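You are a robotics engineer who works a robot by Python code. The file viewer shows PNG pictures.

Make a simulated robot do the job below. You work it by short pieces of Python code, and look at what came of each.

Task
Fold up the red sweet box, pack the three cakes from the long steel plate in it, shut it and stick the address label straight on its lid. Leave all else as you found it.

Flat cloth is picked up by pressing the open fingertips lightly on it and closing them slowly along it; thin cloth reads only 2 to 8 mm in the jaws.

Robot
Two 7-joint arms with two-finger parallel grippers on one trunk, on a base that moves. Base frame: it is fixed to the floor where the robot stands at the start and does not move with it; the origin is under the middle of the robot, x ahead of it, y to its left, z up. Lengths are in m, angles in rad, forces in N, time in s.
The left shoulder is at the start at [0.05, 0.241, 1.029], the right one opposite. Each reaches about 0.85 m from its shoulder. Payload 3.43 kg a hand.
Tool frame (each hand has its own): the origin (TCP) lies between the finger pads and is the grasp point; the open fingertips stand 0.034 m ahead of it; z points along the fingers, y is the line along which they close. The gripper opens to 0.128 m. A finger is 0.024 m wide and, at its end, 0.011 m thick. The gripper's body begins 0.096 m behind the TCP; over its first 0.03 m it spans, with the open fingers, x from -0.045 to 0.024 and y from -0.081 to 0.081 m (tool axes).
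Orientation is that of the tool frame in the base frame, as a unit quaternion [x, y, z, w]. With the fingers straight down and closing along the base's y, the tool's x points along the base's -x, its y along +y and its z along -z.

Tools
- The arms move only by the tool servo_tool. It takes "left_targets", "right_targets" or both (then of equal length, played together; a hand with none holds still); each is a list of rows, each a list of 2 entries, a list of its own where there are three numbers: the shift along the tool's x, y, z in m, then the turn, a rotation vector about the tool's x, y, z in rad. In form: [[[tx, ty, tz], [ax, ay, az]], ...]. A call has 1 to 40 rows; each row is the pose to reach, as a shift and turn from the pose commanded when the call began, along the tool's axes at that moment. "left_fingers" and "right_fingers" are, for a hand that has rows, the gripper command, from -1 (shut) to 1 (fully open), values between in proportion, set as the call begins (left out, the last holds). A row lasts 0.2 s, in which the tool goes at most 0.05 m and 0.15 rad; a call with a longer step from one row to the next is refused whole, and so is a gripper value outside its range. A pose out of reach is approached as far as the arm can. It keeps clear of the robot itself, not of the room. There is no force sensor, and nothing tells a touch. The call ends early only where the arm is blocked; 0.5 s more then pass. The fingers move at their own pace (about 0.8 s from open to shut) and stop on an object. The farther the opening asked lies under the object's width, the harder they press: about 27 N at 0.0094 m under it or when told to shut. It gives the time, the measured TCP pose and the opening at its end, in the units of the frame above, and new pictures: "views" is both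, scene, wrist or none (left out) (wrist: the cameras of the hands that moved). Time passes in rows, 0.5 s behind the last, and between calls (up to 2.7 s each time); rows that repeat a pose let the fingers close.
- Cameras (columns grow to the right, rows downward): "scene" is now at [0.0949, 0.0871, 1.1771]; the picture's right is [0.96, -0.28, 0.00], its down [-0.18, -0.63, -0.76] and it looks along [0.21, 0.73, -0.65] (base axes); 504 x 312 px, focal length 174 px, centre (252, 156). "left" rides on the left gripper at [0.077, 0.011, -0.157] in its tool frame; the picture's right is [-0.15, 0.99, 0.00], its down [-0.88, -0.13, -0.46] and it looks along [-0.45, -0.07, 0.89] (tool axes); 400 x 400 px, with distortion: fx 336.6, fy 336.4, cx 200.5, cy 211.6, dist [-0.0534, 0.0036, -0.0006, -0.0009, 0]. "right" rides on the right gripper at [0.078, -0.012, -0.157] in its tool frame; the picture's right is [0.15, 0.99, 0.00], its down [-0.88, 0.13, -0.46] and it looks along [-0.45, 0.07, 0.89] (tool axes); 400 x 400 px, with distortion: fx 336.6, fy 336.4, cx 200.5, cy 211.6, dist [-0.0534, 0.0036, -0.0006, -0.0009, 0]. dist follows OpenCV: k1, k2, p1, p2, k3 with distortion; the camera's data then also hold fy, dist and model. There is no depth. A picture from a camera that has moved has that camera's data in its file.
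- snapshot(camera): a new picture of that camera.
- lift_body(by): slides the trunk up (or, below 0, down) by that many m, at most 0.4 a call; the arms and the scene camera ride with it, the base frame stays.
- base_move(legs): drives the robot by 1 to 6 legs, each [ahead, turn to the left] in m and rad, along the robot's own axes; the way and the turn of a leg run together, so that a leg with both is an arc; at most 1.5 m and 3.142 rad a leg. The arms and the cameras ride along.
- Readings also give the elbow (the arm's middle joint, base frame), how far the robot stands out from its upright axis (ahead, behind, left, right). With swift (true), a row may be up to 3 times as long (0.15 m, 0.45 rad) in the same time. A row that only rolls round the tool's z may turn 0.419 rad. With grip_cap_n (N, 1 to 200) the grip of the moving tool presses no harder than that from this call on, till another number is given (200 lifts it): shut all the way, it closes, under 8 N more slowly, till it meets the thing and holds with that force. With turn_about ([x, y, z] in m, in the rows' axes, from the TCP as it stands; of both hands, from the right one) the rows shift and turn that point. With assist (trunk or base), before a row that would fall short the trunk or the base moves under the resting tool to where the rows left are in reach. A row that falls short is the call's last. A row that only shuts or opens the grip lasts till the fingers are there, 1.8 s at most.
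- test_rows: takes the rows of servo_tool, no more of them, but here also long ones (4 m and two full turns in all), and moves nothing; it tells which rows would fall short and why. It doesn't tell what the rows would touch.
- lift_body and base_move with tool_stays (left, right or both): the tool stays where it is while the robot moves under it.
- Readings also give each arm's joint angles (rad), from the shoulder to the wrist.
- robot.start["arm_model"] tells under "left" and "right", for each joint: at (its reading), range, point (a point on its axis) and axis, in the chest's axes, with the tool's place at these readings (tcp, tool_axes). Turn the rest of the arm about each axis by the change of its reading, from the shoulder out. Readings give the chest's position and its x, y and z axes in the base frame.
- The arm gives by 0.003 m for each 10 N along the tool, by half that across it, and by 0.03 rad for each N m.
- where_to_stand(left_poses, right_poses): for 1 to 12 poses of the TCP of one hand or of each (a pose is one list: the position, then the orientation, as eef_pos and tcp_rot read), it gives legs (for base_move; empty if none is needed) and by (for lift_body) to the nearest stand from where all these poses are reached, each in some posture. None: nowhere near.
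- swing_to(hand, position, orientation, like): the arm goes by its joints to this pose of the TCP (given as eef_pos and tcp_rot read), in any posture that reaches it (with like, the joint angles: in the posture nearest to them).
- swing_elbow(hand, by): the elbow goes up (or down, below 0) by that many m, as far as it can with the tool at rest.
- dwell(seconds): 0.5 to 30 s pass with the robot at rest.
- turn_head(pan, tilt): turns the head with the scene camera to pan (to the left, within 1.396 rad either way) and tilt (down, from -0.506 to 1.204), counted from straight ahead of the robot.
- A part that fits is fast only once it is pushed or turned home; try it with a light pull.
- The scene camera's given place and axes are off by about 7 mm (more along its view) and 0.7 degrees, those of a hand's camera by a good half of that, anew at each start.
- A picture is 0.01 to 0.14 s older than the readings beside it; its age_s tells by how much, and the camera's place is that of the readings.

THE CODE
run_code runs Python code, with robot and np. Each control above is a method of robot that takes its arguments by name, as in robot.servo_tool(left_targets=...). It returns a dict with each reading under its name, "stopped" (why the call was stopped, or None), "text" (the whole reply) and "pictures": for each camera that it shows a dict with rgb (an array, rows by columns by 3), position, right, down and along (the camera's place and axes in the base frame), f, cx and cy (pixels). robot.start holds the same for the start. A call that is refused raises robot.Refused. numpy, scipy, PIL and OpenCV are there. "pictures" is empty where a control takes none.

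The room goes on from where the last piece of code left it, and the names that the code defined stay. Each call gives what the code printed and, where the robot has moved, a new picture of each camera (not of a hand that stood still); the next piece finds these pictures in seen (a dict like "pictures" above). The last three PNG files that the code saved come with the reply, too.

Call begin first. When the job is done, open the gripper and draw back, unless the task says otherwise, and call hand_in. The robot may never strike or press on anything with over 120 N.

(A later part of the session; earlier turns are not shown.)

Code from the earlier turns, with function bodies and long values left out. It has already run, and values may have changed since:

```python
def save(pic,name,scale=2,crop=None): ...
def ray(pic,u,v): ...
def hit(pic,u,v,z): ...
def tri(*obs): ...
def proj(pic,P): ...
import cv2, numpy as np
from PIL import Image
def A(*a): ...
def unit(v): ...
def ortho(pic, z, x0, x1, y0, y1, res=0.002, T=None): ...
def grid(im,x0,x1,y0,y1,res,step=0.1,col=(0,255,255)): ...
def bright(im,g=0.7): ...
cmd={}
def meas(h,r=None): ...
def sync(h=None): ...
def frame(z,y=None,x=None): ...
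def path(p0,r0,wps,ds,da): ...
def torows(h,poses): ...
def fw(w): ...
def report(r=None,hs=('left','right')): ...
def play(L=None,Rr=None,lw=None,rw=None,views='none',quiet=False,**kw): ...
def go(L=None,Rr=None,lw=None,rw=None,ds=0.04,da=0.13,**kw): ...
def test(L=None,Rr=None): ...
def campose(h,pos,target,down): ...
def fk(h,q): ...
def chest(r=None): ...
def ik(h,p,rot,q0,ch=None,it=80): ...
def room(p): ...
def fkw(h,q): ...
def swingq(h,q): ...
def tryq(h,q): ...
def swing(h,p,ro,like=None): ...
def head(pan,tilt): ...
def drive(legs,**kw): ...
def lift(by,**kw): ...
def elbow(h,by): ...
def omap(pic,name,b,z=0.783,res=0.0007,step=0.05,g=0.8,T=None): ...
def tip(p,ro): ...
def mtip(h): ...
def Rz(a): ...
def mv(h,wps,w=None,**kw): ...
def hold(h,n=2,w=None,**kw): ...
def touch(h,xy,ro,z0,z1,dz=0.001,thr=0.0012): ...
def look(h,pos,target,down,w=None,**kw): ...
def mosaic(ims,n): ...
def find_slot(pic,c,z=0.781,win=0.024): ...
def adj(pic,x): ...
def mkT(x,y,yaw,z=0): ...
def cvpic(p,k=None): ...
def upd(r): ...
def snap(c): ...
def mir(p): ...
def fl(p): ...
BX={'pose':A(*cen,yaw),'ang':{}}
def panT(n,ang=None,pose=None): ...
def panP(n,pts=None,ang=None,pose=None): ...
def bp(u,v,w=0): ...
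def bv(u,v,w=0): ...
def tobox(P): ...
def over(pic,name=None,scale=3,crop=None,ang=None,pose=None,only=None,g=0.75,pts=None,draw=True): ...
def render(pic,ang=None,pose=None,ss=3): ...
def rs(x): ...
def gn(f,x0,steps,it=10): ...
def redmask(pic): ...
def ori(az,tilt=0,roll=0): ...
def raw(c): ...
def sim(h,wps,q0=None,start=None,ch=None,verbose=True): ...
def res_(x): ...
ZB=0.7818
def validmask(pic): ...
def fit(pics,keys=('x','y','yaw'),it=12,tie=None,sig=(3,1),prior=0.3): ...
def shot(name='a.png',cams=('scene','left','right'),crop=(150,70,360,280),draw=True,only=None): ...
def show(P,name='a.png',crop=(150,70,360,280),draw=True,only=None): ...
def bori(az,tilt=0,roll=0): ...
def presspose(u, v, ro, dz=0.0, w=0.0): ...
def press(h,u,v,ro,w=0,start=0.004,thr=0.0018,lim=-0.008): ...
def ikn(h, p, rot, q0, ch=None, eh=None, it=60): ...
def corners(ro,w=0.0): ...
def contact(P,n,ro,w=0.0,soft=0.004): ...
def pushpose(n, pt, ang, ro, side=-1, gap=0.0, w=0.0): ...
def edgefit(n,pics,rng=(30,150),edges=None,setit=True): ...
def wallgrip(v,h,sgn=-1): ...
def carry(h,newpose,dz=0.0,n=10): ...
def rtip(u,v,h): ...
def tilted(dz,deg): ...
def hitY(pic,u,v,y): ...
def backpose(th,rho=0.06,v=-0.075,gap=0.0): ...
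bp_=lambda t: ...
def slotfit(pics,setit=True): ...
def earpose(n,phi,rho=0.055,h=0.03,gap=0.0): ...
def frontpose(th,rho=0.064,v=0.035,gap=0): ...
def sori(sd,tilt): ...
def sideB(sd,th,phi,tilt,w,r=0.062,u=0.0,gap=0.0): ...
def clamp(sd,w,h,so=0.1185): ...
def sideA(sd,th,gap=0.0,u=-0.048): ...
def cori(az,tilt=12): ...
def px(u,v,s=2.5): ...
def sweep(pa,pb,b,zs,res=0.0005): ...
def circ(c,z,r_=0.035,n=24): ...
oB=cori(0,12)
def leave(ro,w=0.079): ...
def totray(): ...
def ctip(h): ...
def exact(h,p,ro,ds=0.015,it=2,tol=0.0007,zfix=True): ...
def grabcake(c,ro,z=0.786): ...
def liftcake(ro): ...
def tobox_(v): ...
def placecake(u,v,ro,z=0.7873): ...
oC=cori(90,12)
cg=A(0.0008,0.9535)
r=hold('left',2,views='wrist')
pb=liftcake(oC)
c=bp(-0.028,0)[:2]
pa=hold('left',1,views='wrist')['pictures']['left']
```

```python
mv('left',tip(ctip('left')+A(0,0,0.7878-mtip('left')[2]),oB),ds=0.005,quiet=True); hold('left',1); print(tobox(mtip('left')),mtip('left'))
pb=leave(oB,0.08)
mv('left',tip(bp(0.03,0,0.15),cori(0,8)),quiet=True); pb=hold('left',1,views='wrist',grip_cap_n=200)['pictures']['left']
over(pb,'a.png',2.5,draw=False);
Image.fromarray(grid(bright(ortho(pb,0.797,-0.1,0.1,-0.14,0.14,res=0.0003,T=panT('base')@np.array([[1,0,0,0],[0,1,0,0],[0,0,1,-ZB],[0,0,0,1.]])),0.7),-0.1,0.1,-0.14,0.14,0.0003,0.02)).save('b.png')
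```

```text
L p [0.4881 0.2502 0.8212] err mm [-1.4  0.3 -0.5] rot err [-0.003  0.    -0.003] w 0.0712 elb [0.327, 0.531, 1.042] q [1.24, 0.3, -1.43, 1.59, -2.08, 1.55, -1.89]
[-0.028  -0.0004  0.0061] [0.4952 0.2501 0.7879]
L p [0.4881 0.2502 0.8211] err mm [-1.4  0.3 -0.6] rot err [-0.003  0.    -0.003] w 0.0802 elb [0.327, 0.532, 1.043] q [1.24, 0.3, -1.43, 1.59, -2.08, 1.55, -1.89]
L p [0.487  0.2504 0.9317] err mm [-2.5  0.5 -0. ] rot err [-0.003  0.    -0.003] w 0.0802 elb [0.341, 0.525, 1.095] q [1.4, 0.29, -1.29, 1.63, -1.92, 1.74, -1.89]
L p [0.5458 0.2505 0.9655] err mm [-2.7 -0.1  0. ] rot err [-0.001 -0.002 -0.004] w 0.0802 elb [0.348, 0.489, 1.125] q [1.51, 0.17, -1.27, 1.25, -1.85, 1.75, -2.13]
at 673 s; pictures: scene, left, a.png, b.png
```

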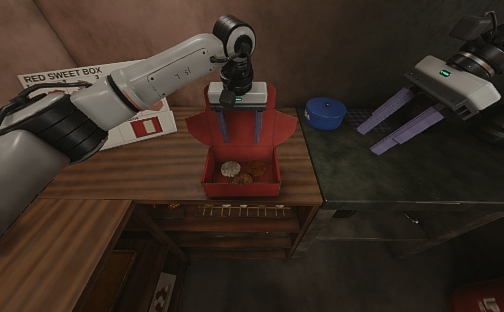

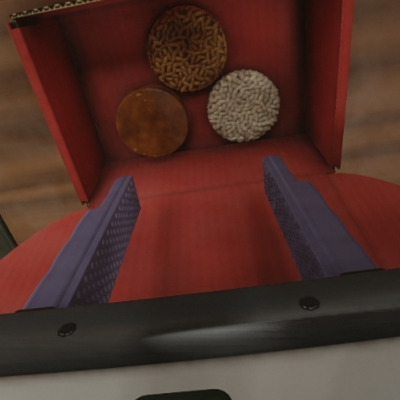

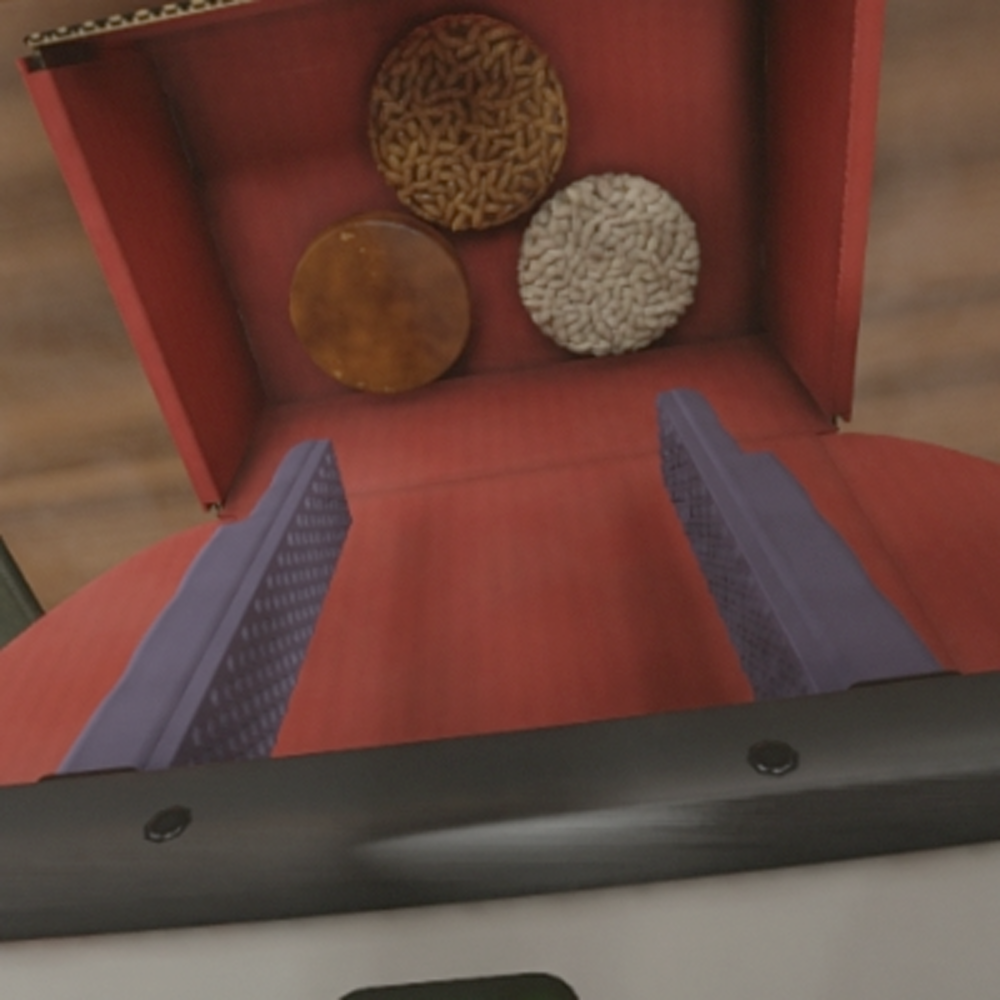

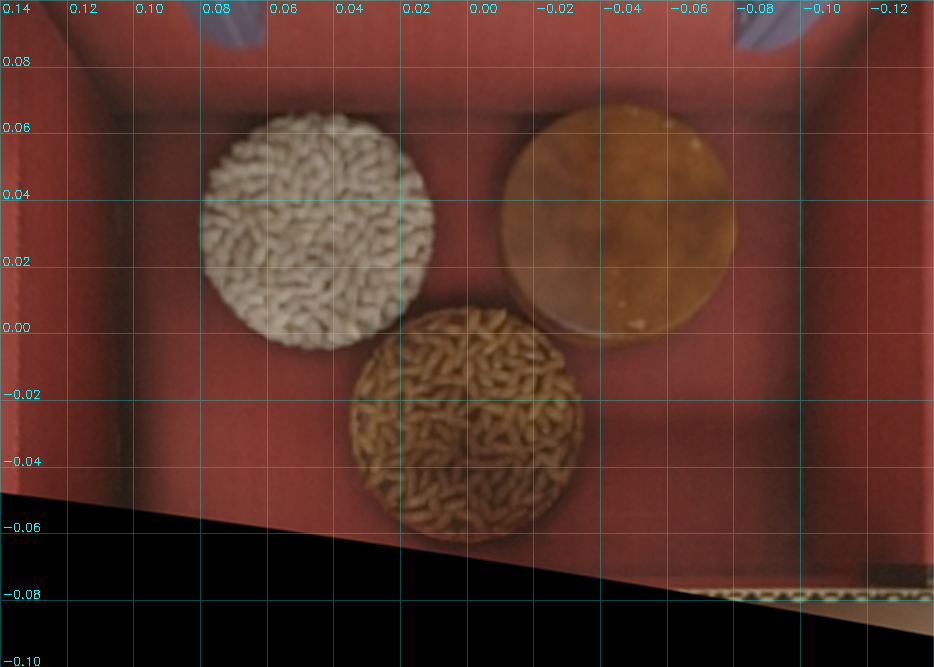

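```python
print(BX)
def flappose(sd,al,ph,s=0.100,e=0.028,off=0.0):
    n='dL' if sd>0 else 'dR'
    ang=dict(BX['ang']); ang['lid']=al; ang[n]=ph
    T=panT(n,ang); p=T[:3,:3]@A(0.151+s,sd*(0.104+e),off)+T[:3,3]
    return tip(p,frame(-T[:3,0],x=-sd*T[:3,1]))
c0,C0=chest()
for dx,dz in ((0.03,0.07),(0.05,0.07),(0.03,0.0)):
    ch=(c0+A(dx,0,dz),C0); print('chest',ch[0])
    for h,sd in (('left',1),('right',-1)):
        wps=[flappose(sd,0,0,0.15),flappose(sd,0,0),flappose(sd,2,45),flappose(sd,5,97),flappose(sd,20,97),flappose(sd,35,97),flappose(sd,50,97),flappose(sd,60,97),flappose(sd,60,97,0.14)]
        sim(h,wps,ch=ch,start=(cmd[h][0]+A(dx,0,dz),cmd[h][1]))
```

```text
{'pose': array([0.5232, 0.2505, 0.002 ]), 'ang': {'F': 87, 'B': 88, 'eBR': 92, 'lid': 0, 'T': 0, 'eBL': 96, 'eFL': 92, 'eFR': 92, 'oR': 89, 'sR': 90, 'iR': 90, 'oL': 89, 'sL': 90, 'iL': 90}}
chest [0.0232 0.2142 1.2083]
  sim l [ 1.49  0.32 -1.13  1.02 -1.84  1.91 -0.93] err 0.0001 min|q6| 1.77 elb [0.37 0.54 1.19] wr [0.61 0.38 1.28]
  sim l [ 1.4   0.34 -1.15  1.07 -1.87  1.83 -0.92] err 0.0000 min|q6| 1.83 elb [0.37 0.54 1.17] wr [0.61 0.38 1.23]
  sim l [ 1.33  0.39 -1.08  1.27 -1.91  1.87 -0.02] err 0.0001 min|q6| 1.83 elb [0.36 0.56 1.15] wr [0.58 0.37 1.23]
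  sim l [ 1.25  0.37 -1.    1.4  -2.01  1.91  0.97] err 0.0001 min|q6| 1.87 elb [0.35 0.55 1.13] wr [0.55 0.35 1.23]
  sim l [ 1.12  0.52 -1.02  1.84 -2.18  1.81  1.17] err 0.0000 min|q6| 1.81 elb [0.32 0.6  1.1 ] wr [0.46 0.35 1.2 ]
  sim l [ 0.98  0.64 -1.12  2.15 -2.5   1.71  1.34] err 0.0000 min|q6| 1.71 elb [0.29 0.63 1.07] wr [0.37 0.35 1.15]
  sim l [ 1.25  0.73 -1.74  2.31 -2.84  1.53  1.81] err 0.0001 min|q6| 1.53 elb [0.3  0.65 1.13] wr [0.31 0.35 1.09]
  sim l [ 1.81  0.21 -2.55  2.29 -2.84  1.52  2.68] err 0.0080 min|q6| 1.44 elb [0.37 0.51 1.26] wr [0.27 0.34 1.04]
  sim l [ 1.83  0.2  -2.55  2.43 -2.84  1.63  2.72] err 0.0049 min|q6| 1.58 elb [0.37 0.51 1.27] wr [0.24 0.35 1.05]
  sim r [ 1.78  0.2  -1.74  0.93 -1.3   1.61 -0.85] err 0.0000 min|q6| 1.52 elb [ 0.38 -0.07  1.27] wr [0.61 0.12 1.28]
  sim r [ 1.71  0.21 -1.77  0.98 -1.34  1.53 -0.82] err 0.0000 min|q6| 1.53 elb [ 0.38 -0.07  1.25] wr [0.61 0.12 1.23]
  sim r [ 1.76  0.28 -1.82  1.19 -1.33  1.45  0.09] err 0.0001 min|q6| 1.45 elb [ 0.37 -0.09  1.26] wr [0.58 0.13 1.23]
  sim r [ 1.81  0.26 -1.89  1.3  -1.32  1.37  1.11] err 0.0001 min|q6| 1.37 elb [ 0.37 -0.09  1.27] wr [0.55 0.15 1.23]
  sim r [ 1.9   0.36 -1.99  1.75 -1.63  1.16  1.52] err 0.0000 min|q6| 1.16 elb [ 0.36 -0.12  1.3 ] wr [0.46 0.15 1.2 ]
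  sim r [ 1.91  0.35 -2.11  2.05 -2.09  1.16  2.  ] err 0.0000 min|q6| 1.13 elb [ 0.36 -0.11  1.3 ] wr [0.37 0.15 1.15]
  sim r [ 1.79  0.24 -2.23  2.19 -2.54  1.4   2.38] err 0.0000 min|q6| 1.20 elb [ 0.38 -0.08  1.26] wr [0.31 0.15 1.09]
  sim r [ 1.67  0.14 -2.35  2.18 -2.77  1.61  2.55] err 0.0000 min|q6| 1.47 elb [ 0.38 -0.05  1.22] wr [0.27 0.15 1.03]
  sim r [ 1.68  0.12 -2.3   2.3  -2.72  1.74  2.58] err 0.0000 min|q6| 1.67 elb [ 0.38 -0.05  1.23] wr [0.24 0.15 1.05]
chest [0.0432 0.2142 1.2083]
  sim l [ 1.46  0.37 -1.11  1.16 -1.82  1.93 -0.85] err 0.0001 min|q6| 1.77 elb [0.39 0.55 1.19] wr [0.61 0.38 1.28]
  sim l [ 1.37  0.4  -1.14  1.2  -1.85  1.85 -0.84] err 0.0000 min|q6| 1.85 elb [0.38 0.56 1.16] wr [0.61 0.38 1.23]
  sim l [ 1.3   0.44 -1.07  1.39 -1.9   1.89  0.04] err 0.0001 min|q6| 1.85 elb [0.37 0.57 1.14] wr [0.58 0.37 1.23]
  sim l [ 1.22  0.4  -0.99  1.51 -1.99  1.93  1.03] err 0.0001 min|q6| 1.89 elb [0.37 0.56 1.12] wr [0.55 0.35 1.23]
  sim l [ 1.1   0.55 -1.02  1.93 -2.17  1.84  1.22] err 0.0000 min|q6| 1.84 elb [0.34 0.6  1.09] wr [0.46 0.35 1.2 ]
  sim l [ 0.97  0.65 -1.13  2.22 -2.5   1.74  1.38] err 0.0000 min|q6| 1.74 elb [0.31 0.63 1.07] wr [0.37 0.35 1.15]
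  sim l [ 1.33  0.71 -1.85  2.37 -2.84  1.57  1.91] err 0.0001 min|q6| 1.57 elb [0.33 0.64 1.14] wr [0.31 0.35 1.09]
  sim l [ 1.78  0.19 -2.55  2.34 -2.84  1.59  2.7 ] err 0.0082 min|q6| 1.51 elb [0.39 0.51 1.26] wr [0.27 0.34 1.04]
  sim l [ 1.79  0.18 -2.55  2.48 -2.84  1.72  2.76] err 0.0048 min|q6| 1.65 elb [0.39 0.5  1.26] wr [0.24 0.35 1.05]
  sim r [ 1.79  0.26 -1.74  1.08 -1.3   1.6  -0.76] err 0.0000 min|q6| 1.51 elb [ 0.39 -0.08  1.27] wr [0.61 0.12 1.28]
  sim r [ 1.72  0.27 -1.77  1.12 -1.34  1.51 -0.74] err 0.0000 min|q6| 1.51 elb [ 0.4  -0.09  1.25] wr [0.61 0.12 1.23]
  sim r [ 1.77  0.32 -1.82  1.3  -1.34  1.44  0.16] err 0.0001 min|q6| 1.44 elb [ 0.39 -0.1   1.26] wr [0.58 0.13 1.23]
  sim r [ 1.83  0.3  -1.89  1.41 -1.33  1.36  1.18] err 0.0001 min|q6| 1.36 elb [ 0.39 -0.1   1.28] wr [0.55 0.15 1.23]
  sim r [ 1.91  0.38 -1.99  1.83 -1.65  1.17  1.59] err 0.0000 min|q6| 1.17 elb [ 0.38 -0.12  1.3 ] wr [0.46 0.15 1.2 ]
  sim r [ 1.91  0.35 -2.1   2.11 -2.11  1.2   2.06] err 0.0000 min|q6| 1.15 elb [ 0.38 -0.11  1.3 ] wr [0.37 0.15 1.15]
  sim r [ 1.79  0.22 -2.24  2.24 -2.54  1.46  2.43] err 0.0000 min|q6| 1.24 elb [ 0.4  -0.08  1.26] wr [0.31 0.15 1.09]
  sim r [ 1.66  0.1  -2.36  2.23 -2.76  1.67  2.6 ] err 0.0000 min|q6| 1.53 elb [ 0.41 -0.04  1.22] wr [0.27 0.15 1.03]
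  sim r [ 1.66  0.07 -2.31  2.34 -2.71  1.81  2.63] err 0.0000 min|q6| 1.74 elb [ 0.41 -0.03  1.22] wr [0.24 0.15 1.05]
chest [0.0232 0.2142 1.1383]
  sim l [ 1.65  0.28 -1.16  0.92 -1.76  1.99 -0.96] err 0.0001 min|q6| 1.77 elb [0.37 0.53 1.17] wr [0.61 0.38 1.28]
  sim l [ 1.55  0.32 -1.17  1.01 -1.78  1.92 -0.92] err 0.0000 min|q6| 1.92 elb [0.37 0.54 1.14] wr [0.61 0.38 1.23]
  sim l [ 1.49  0.38 -1.11  1.22 -1.8   1.95 -0.01] err 0.0001 min|q6| 1.92 elb [0.36 0.56 1.12] wr [0.58 0.37 1.23]
  sim l [ 1.43  0.37 -1.04  1.36 -1.86  1.97  1.  ] err 0.0001 min|q6| 1.95 elb [0.36 0.55 1.11] wr [0.55 0.35 1.23]
  sim l [ 1.32  0.53 -1.05  1.82 -2.    1.87  1.22] err 0.0000 min|q6| 1.87 elb [0.34 0.6  1.08] wr [0.46 0.35 1.2 ]
  sim l [ 1.22  0.64 -1.13  2.17 -2.27  1.78  1.39] err 0.0000 min|q6| 1.78 elb [0.32 0.63 1.06] wr [0.37 0.35 1.15]
  sim l [ 1.09  0.71 -1.31  2.39 -2.72  1.73  1.55] err 0.0000 min|q6| 1.73 elb [0.29 0.65 1.03] wr [0.31 0.35 1.09]
  sim l [ 1.74  0.55 -2.22  2.43 -2.84  1.58  2.27] err 0.0001 min|q6| 1.58 elb [0.34 0.61 1.17] wr [0.27 0.35 1.03]
  sim l [ 1.72  0.51 -2.13  2.49 -2.77  1.72  2.26] err 0.0175 min|q6| 1.65 elb [0.35 0.59 1.17] wr [0.25 0.34 1.05]
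  sim r [ 1.88  0.15 -1.71  0.81 -1.26  1.74 -0.9 ] err 0.0001 min|q6| 1.54 elb [ 0.37 -0.05  1.23] wr [0.61 0.12 1.28]
  sim r [ 1.81  0.19 -1.74  0.92 -1.29  1.65 -0.85] err 0.0000 min|q6| 1.65 elb [ 0.38 -0.06  1.21] wr [0.61 0.12 1.23]
  sim r [ 1.87  0.26 -1.78  1.14 -1.26  1.57  0.06] err 0.0001 min|q6| 1.57 elb [ 0.37 -0.09  1.22] wr [0.58 0.13 1.23]
  sim r [ 1.93  0.25 -1.86  1.26 -1.22  1.47  1.07] err 0.0001 min|q6| 1.47 elb [ 0.36 -0.08  1.24] wr [0.55 0.15 1.23]
  sim r [ 2.03  0.38 -1.93  1.73 -1.48  1.25  1.44] err 0.0000 min|q6| 1.25 elb [ 0.34 -0.12  1.26] wr [0.46 0.15 1.2 ]
  sim r [ 2.08  0.38 -2.04  2.06 -1.88  1.17  1.88] err 0.0000 min|q6| 1.17 elb [ 0.34 -0.12  1.27] wr [0.37 0.15 1.15]
  sim r [ 2.01  0.28 -2.16  2.27 -2.33  1.35  2.32] err 0.0000 min|q6| 1.19 elb [ 0.35 -0.09  1.26] wr [0.31 0.15 1.09]
  sim r [ 1.9   0.15 -2.27  2.31 -2.58  1.57  2.54] err 0.0000 min|q6| 1.42 elb [ 0.37 -0.06  1.23] wr [0.27 0.15 1.03]
  sim r [ 1.93  0.13 -2.2   2.42 -2.5   1.67  2.58] err 0.0000 min|q6| 1.62 elb [ 0.37 -0.05  1.24] wr [0.24 0.15 1.05]
at 673 s; pictures: none, as the robot has not moved
```

```python
def flappose(sd,al,ph,s=0.100,e=0.029,off=0.0,lam=3):
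    n='dL' if sd>0 else 'dR'
    ang=dict(BX['ang']); ang['lid']=al; ang[n]=ph
    T=panT(n,ang); p=T[:3,:3]@A(0.151+s,sd*(0.104+e),off)+T[:3,3]
    l=np.radians(lam); return tip(p,frame(-T[:3,0]*np.cos(l)+sd*T[:3,1]*np.sin(l),x=-sd*T[:3,1]))
mv('left',tip((0.50,0.30,0.96),cori(20,8)),w=0.035,quiet=True)
drive([[0.03,0]]); lift(0.02)
fL=flappose(1,0,0,0.158); fR=flappose(-1,0,0,0.158)
go(L=[(A(0.52,0.37,1.055),cori(80,3)),fL],Rr=[(A(0.54,0.08,1.055),ori(90,10)),fR],rw=0.035)
elbow('left',0.08)
P=shot('a.png',crop=(150,40,350,240))
```

```text
base [0.0217 0.2092 0.002 ] None
chest [0.0232 0.2147 1.1575] None
L p [0.6054 0.3824 1.0515] err mm [-0.4  0.5  0.4] rot err [-0.002  0.001 -0.003] w 0.0352 elb [0.367, 0.527, 1.228] q [1.8, 0.29, -1.57, 0.92, -1.46, 1.82, -0.94]
R p [0.6061 0.1159 1.0522] err mm [-0.3 -3.5  1.1] rot err [-0.002 -0.001 -0.001] w 0.035 elb [0.371, -0.042, 1.247] q [1.87, 0.12, -1.73, 0.8, -1.3, 1.75, -0.89]
L p [0.6054 0.3823 1.0517] err mm [-0.5  0.4  0.6] rot err [ 0.001 -0.004 -0.006] w 0.0352 elb [0.34, 0.494, 1.31] q [2.13, 0.16, -2.37, 0.92, -0.75, 1.51, -1.1]
at 680 s; pictures: scene, right, left, a.png, w_a.png
```

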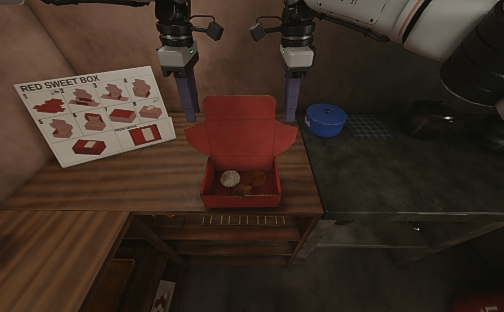

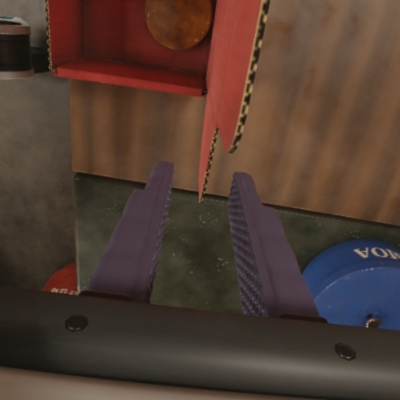

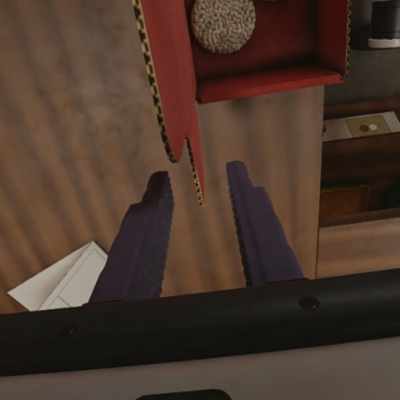

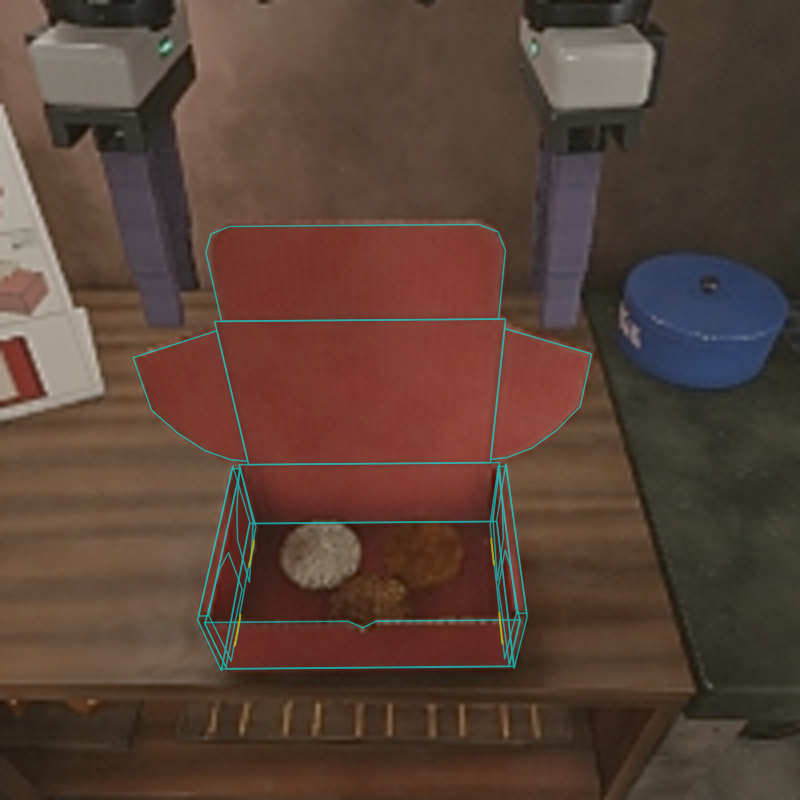

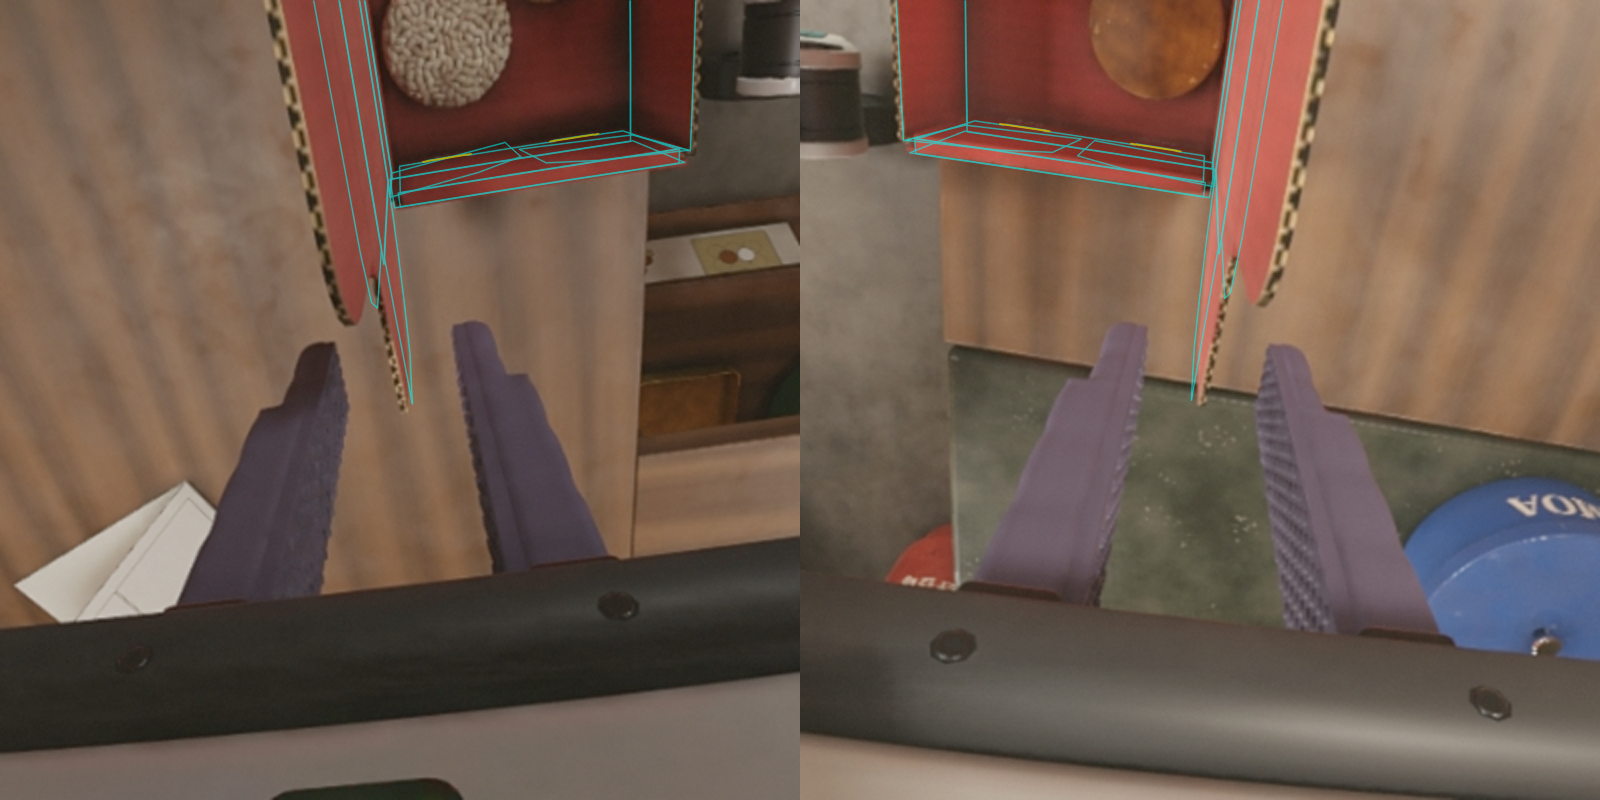

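```python
BX['ang']['T']=-6; BX['ang']['lid']=-1
bak=(BX['pose'].copy(),dict(BX['ang']))
fit([P['left'],P['right']],keys=('x','y','yaw','lid','T','dL','dR','B'))
show(P,'a.png',(150,40,350,240))
```

```text
fit [0.5239 0.2512 0.0064] {'F': 87.0, 'B': 88.0, 'eBR': 92.0, 'lid': -1.2, 'T': -0.4, 'eBL': 96.0, 'eFL': 92.0, 'eFR': 92.0, 'oR': 89.0, 'sR': 90.0, 'iR': 90.0, 'oL': 89.0, 'sL': 90.0, 'iL': 90.0, 'dL': -0.1, 'dR': 0.9} res 5176.4
at 680 s; pictures: a.png, w_a.png
```

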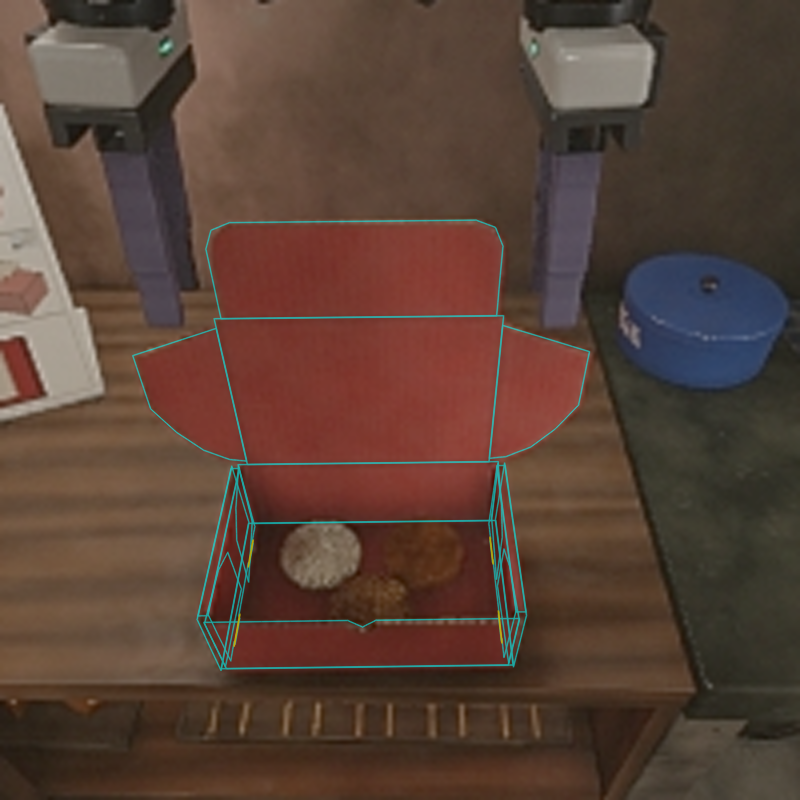

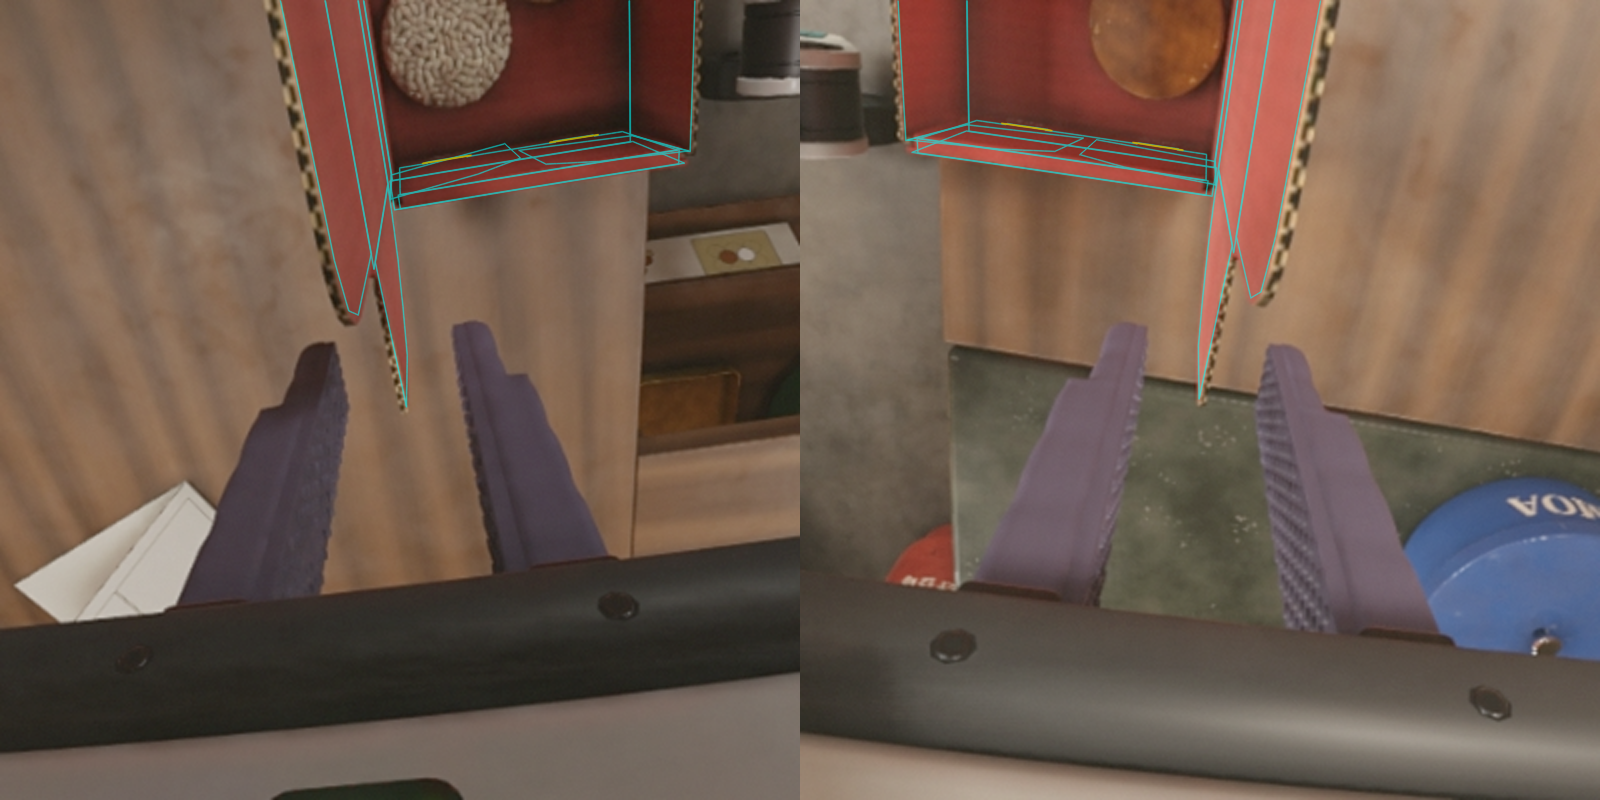

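```python
BX['pose']=A(0.5236,0.251,0.004); BX['ang'].update(lid=-1.2,T=0,dL=0,dR=0)
OFF={'left':np.zeros(3),'right':np.zeros(3)}
def wo(h,w_): return (w_[0]+OFF[h],w_[1])
def learn(hs=('left','right')):
    for h in hs: OFF[h]=cmd[h][0]-meas(h)[0]; print(h,'off',(OFF[h]*1000).round(1))
def both(al,ph,s=0.100,**k): return dict(L=[wo('left',flappose(1,al,ph,s,off=-0.0013,**k))],Rr=[wo('right',flappose(-1,al,ph,s,off=-0.0013,**k))])
learn()
go(**both(-1.2,0,0.135),ds=0.015,lw=0.025,rw=0.025,quiet=True); learn()
go(**both(-1.2,0,0.100),ds=0.012,quiet=True); learn()
for h,sd in (('left',1),('right',-1)): print(h,((meas(h)[0]-flappose(sd,-1.2,0,off=-0.0013)[0])*1000).round(1))
P=shot('a.png',crop=(150,40,350,240))
```

```text
left off [ 0.5 -0.4 -0.6]
right off [ 0.3  3.7 -0.8]
left off [ 1.  -0.2 -1.6]
right off [0.2 0.2 0.6]
left off [ 1.1 -0.5 -0.5]
right off [-0.2  1.3  0.3]
left [-0.1  0.2 -1.1]
right [ 0.4 -1.1  0.3]
at 682 s; pictures: scene, right, left, a.png, w_a.png
```

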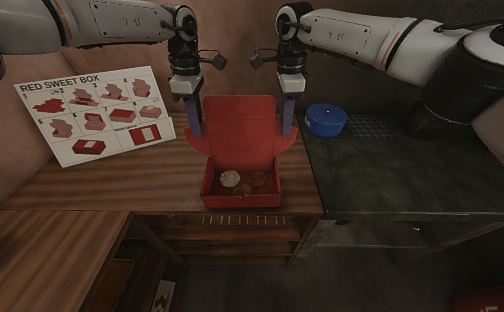

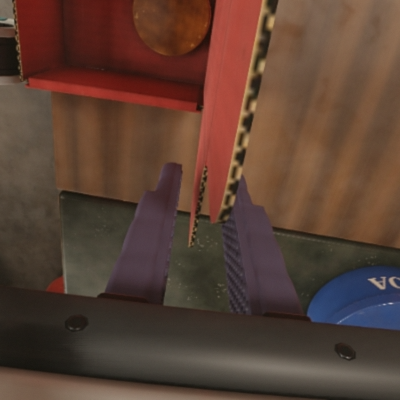

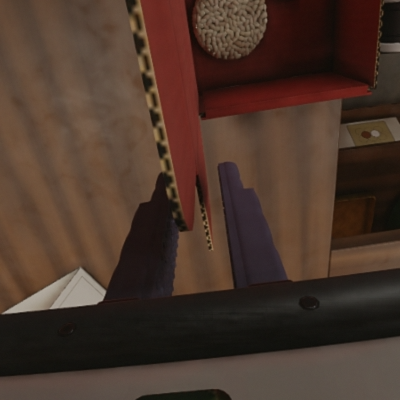

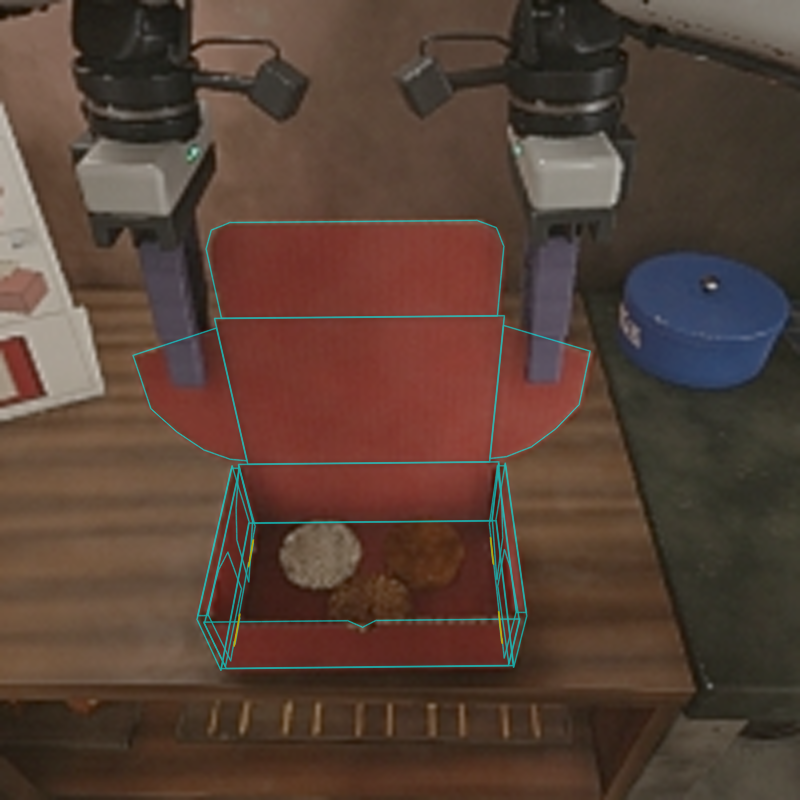

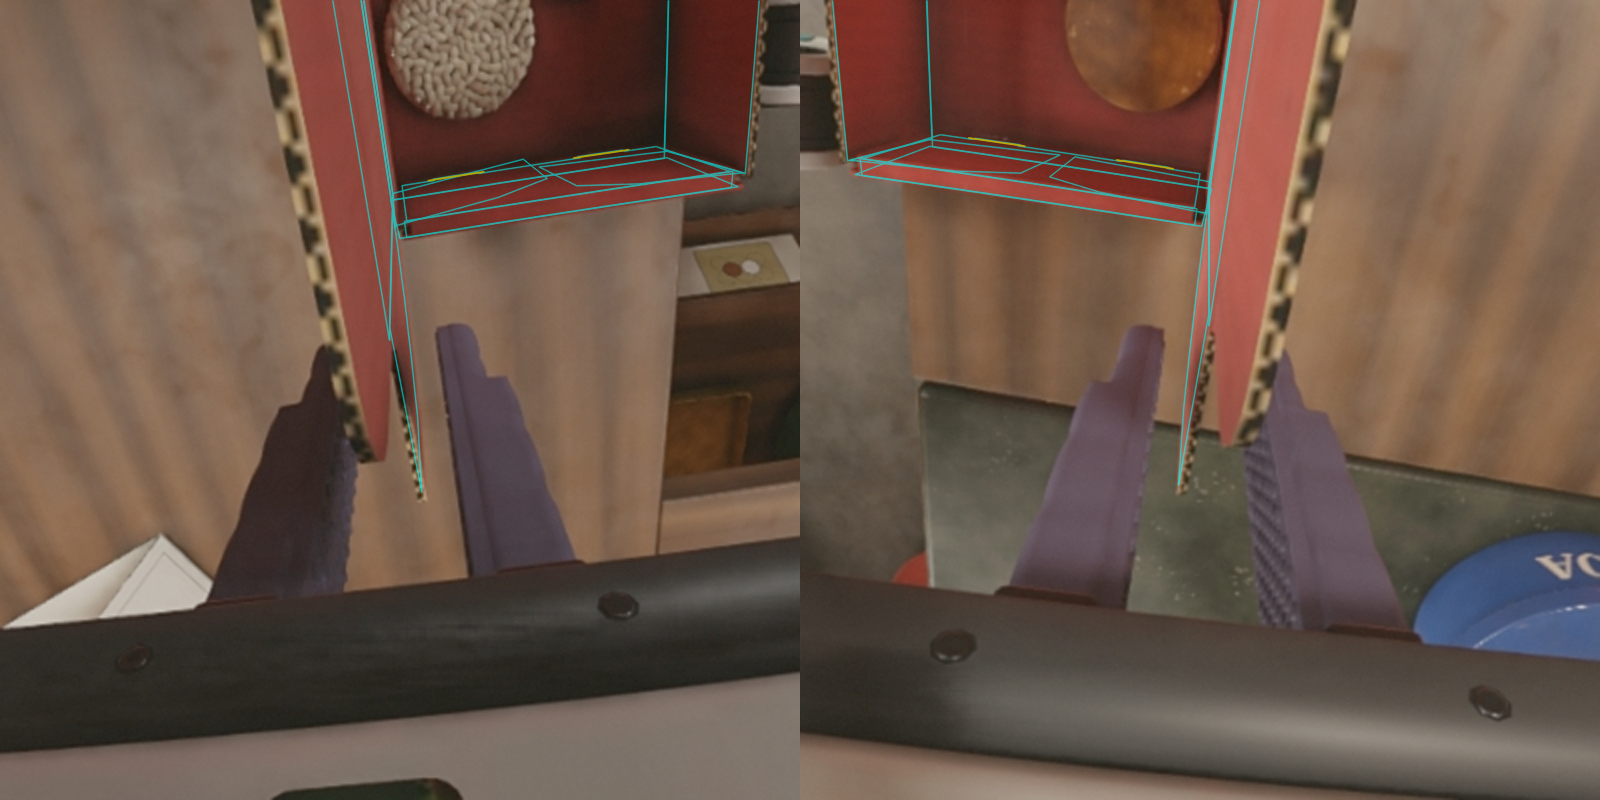

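```python
def seq(lst,**k):
    L=[];Rr=[]
    for a,p in lst:
        b_=both(a,p,**k); L+=b_['L']; Rr+=b_['Rr']
    return dict(L=L,Rr=Rr)
full=[(-1.2,30),(0,60),(4,97),(20,97),(35,97),(45,97),(55,97)]
test(**seq(full))
```

```text
every row is in reach
at 682 s; pictures: scene
```

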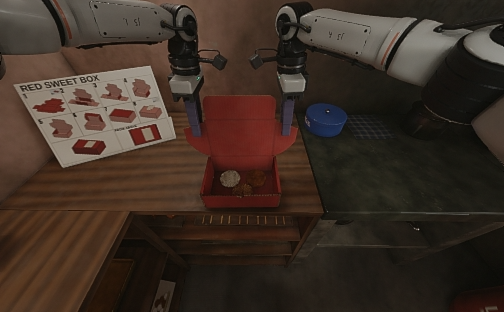

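```python
go(**both(-1.2,0),lw=0.008,rw=0.008,quiet=True)
go(**both(-1.2,0),lw=0.0,rw=0.0,grip_cap_n=22); 
go(**seq([(-1.2,0)]+[(-1.2,p) for p in range(5,51,5)]))
BX['ang'].update(dL=50,dR=50)
P=shot('a.png',crop=(150,40,350,240))
```

```text
L p [0.6083 0.3819 0.9938] err mm [-0.9 -0.2  1.4] rot err [-0. -0. -0.] w 0.0019 elb [0.355, 0.508, 1.264] q [1.96, 0.22, -2.18, 0.94, -0.97, 1.49, -1.02]
R p [0.6088 0.1177 0.9944] err mm [-0.2 -3.7  1.2] rot err [-0.003 -0.001 -0.003] w 0.0017 elb [0.379, -0.042, 1.215] q [1.78, 0.13, -1.75, 0.83, -1.32, 1.67, -0.88]
L p [0.5869 0.3727 0.9938] err mm [-1.  -0.6  0.2] rot err [ 0.004 -0.006 -0.001] w 0.0019 elb [0.356, 0.517, 1.269] q [2.0, 0.24, -2.2, 1.03, -0.92, 1.48, -0.11]
R p [0.5879 0.1288 0.9956] err mm [ 0.2 -1.2  1.2] rot err [ 0.    -0.002  0.001] w 0.0017 elb [0.375, -0.051, 1.226] q [1.82, 0.15, -1.81, 0.92, -1.22, 1.66, 0.04]
at 687 s; pictures: scene, right, left, a.png, w_a.png
```

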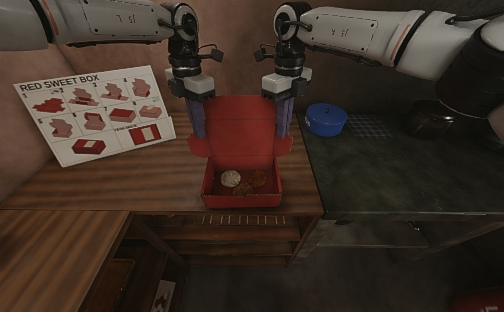

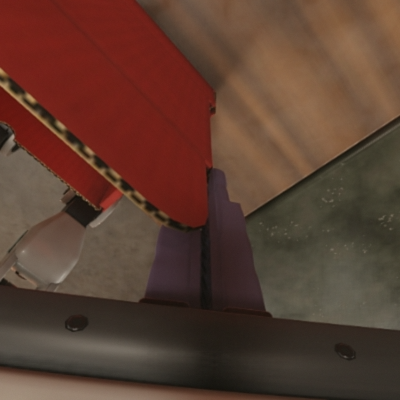

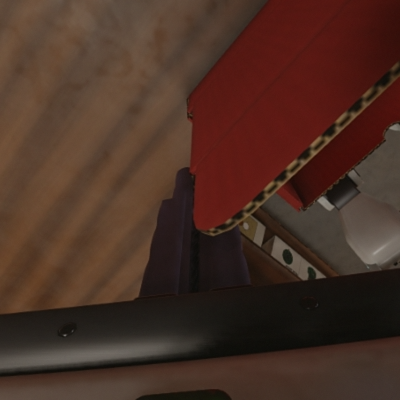

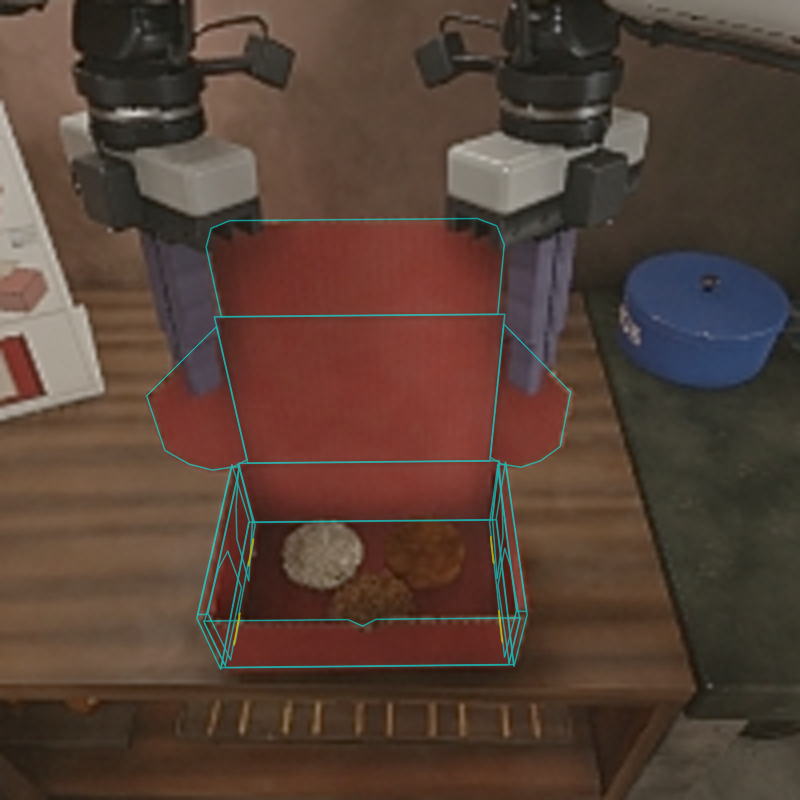

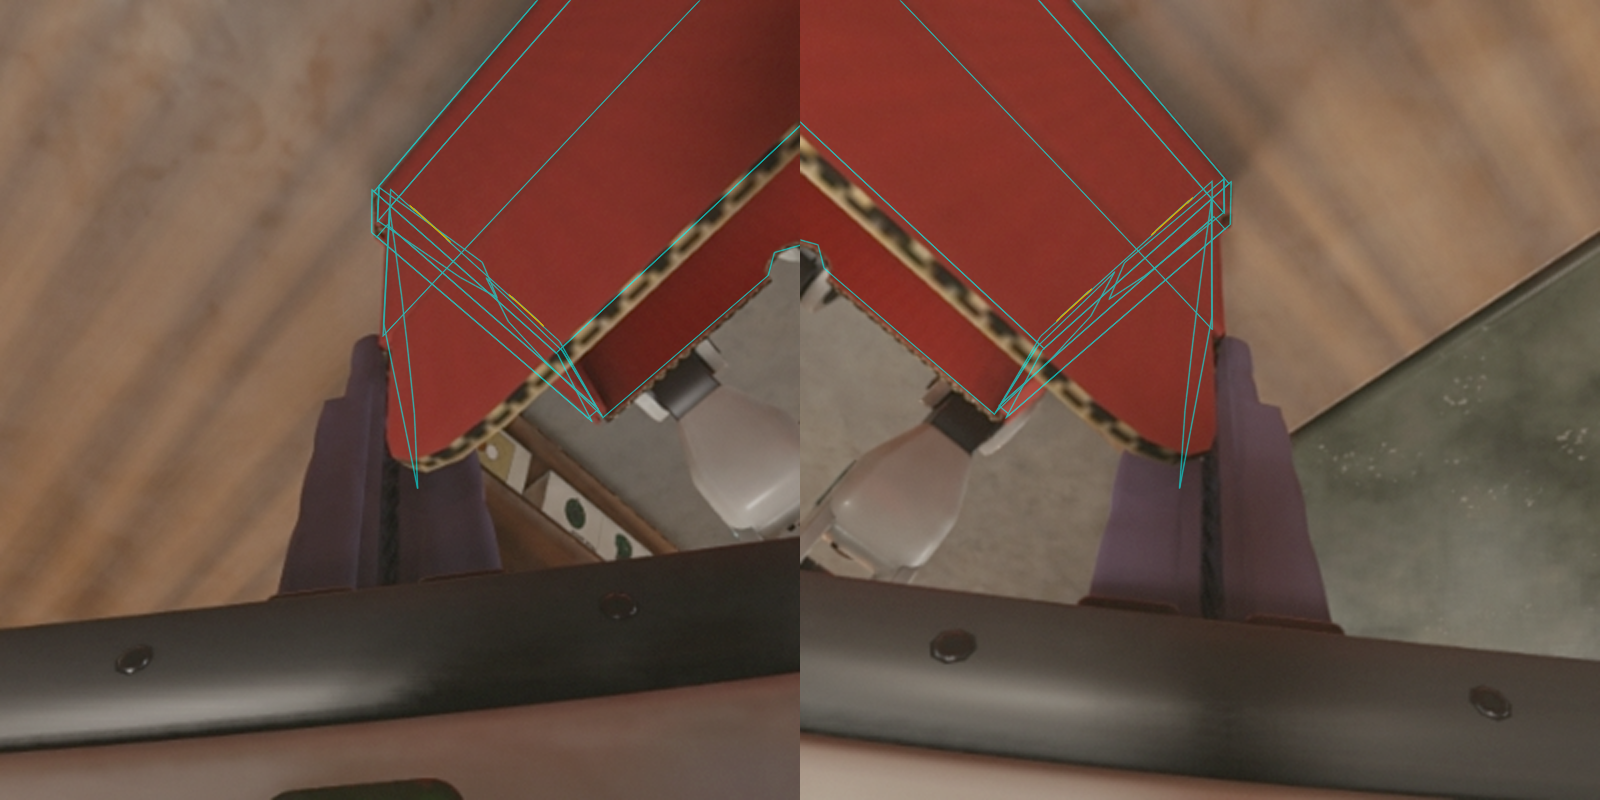

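```python
go(**seq([(-1.2,p) for p in list(range(55,96,5))+[96]]))
BX['ang'].update(dL=96,dR=96)
P=shot('a.png',crop=(150,40,350,240))
```

```text
L p [0.5806 0.3523 0.9946] err mm [-0.3 -0.9  0.6] rot err [-0.    -0.004  0.001] w 0.0019 elb [0.351, 0.514, 1.267] q [1.98, 0.24, -2.15, 1.04, -0.91, 1.48, 0.73]
R p [0.581  0.1477 0.9955] err mm [ 0.5 -2.3  0.7] rot err [-0.002 -0.001 -0.002] w 0.0017 elb [0.376, -0.044, 1.231] q [1.83, 0.13, -1.84, 0.92, -1.15, 1.62, 0.86]
at 689 s; pictures: scene, right, left, a.png, w_a.png
```

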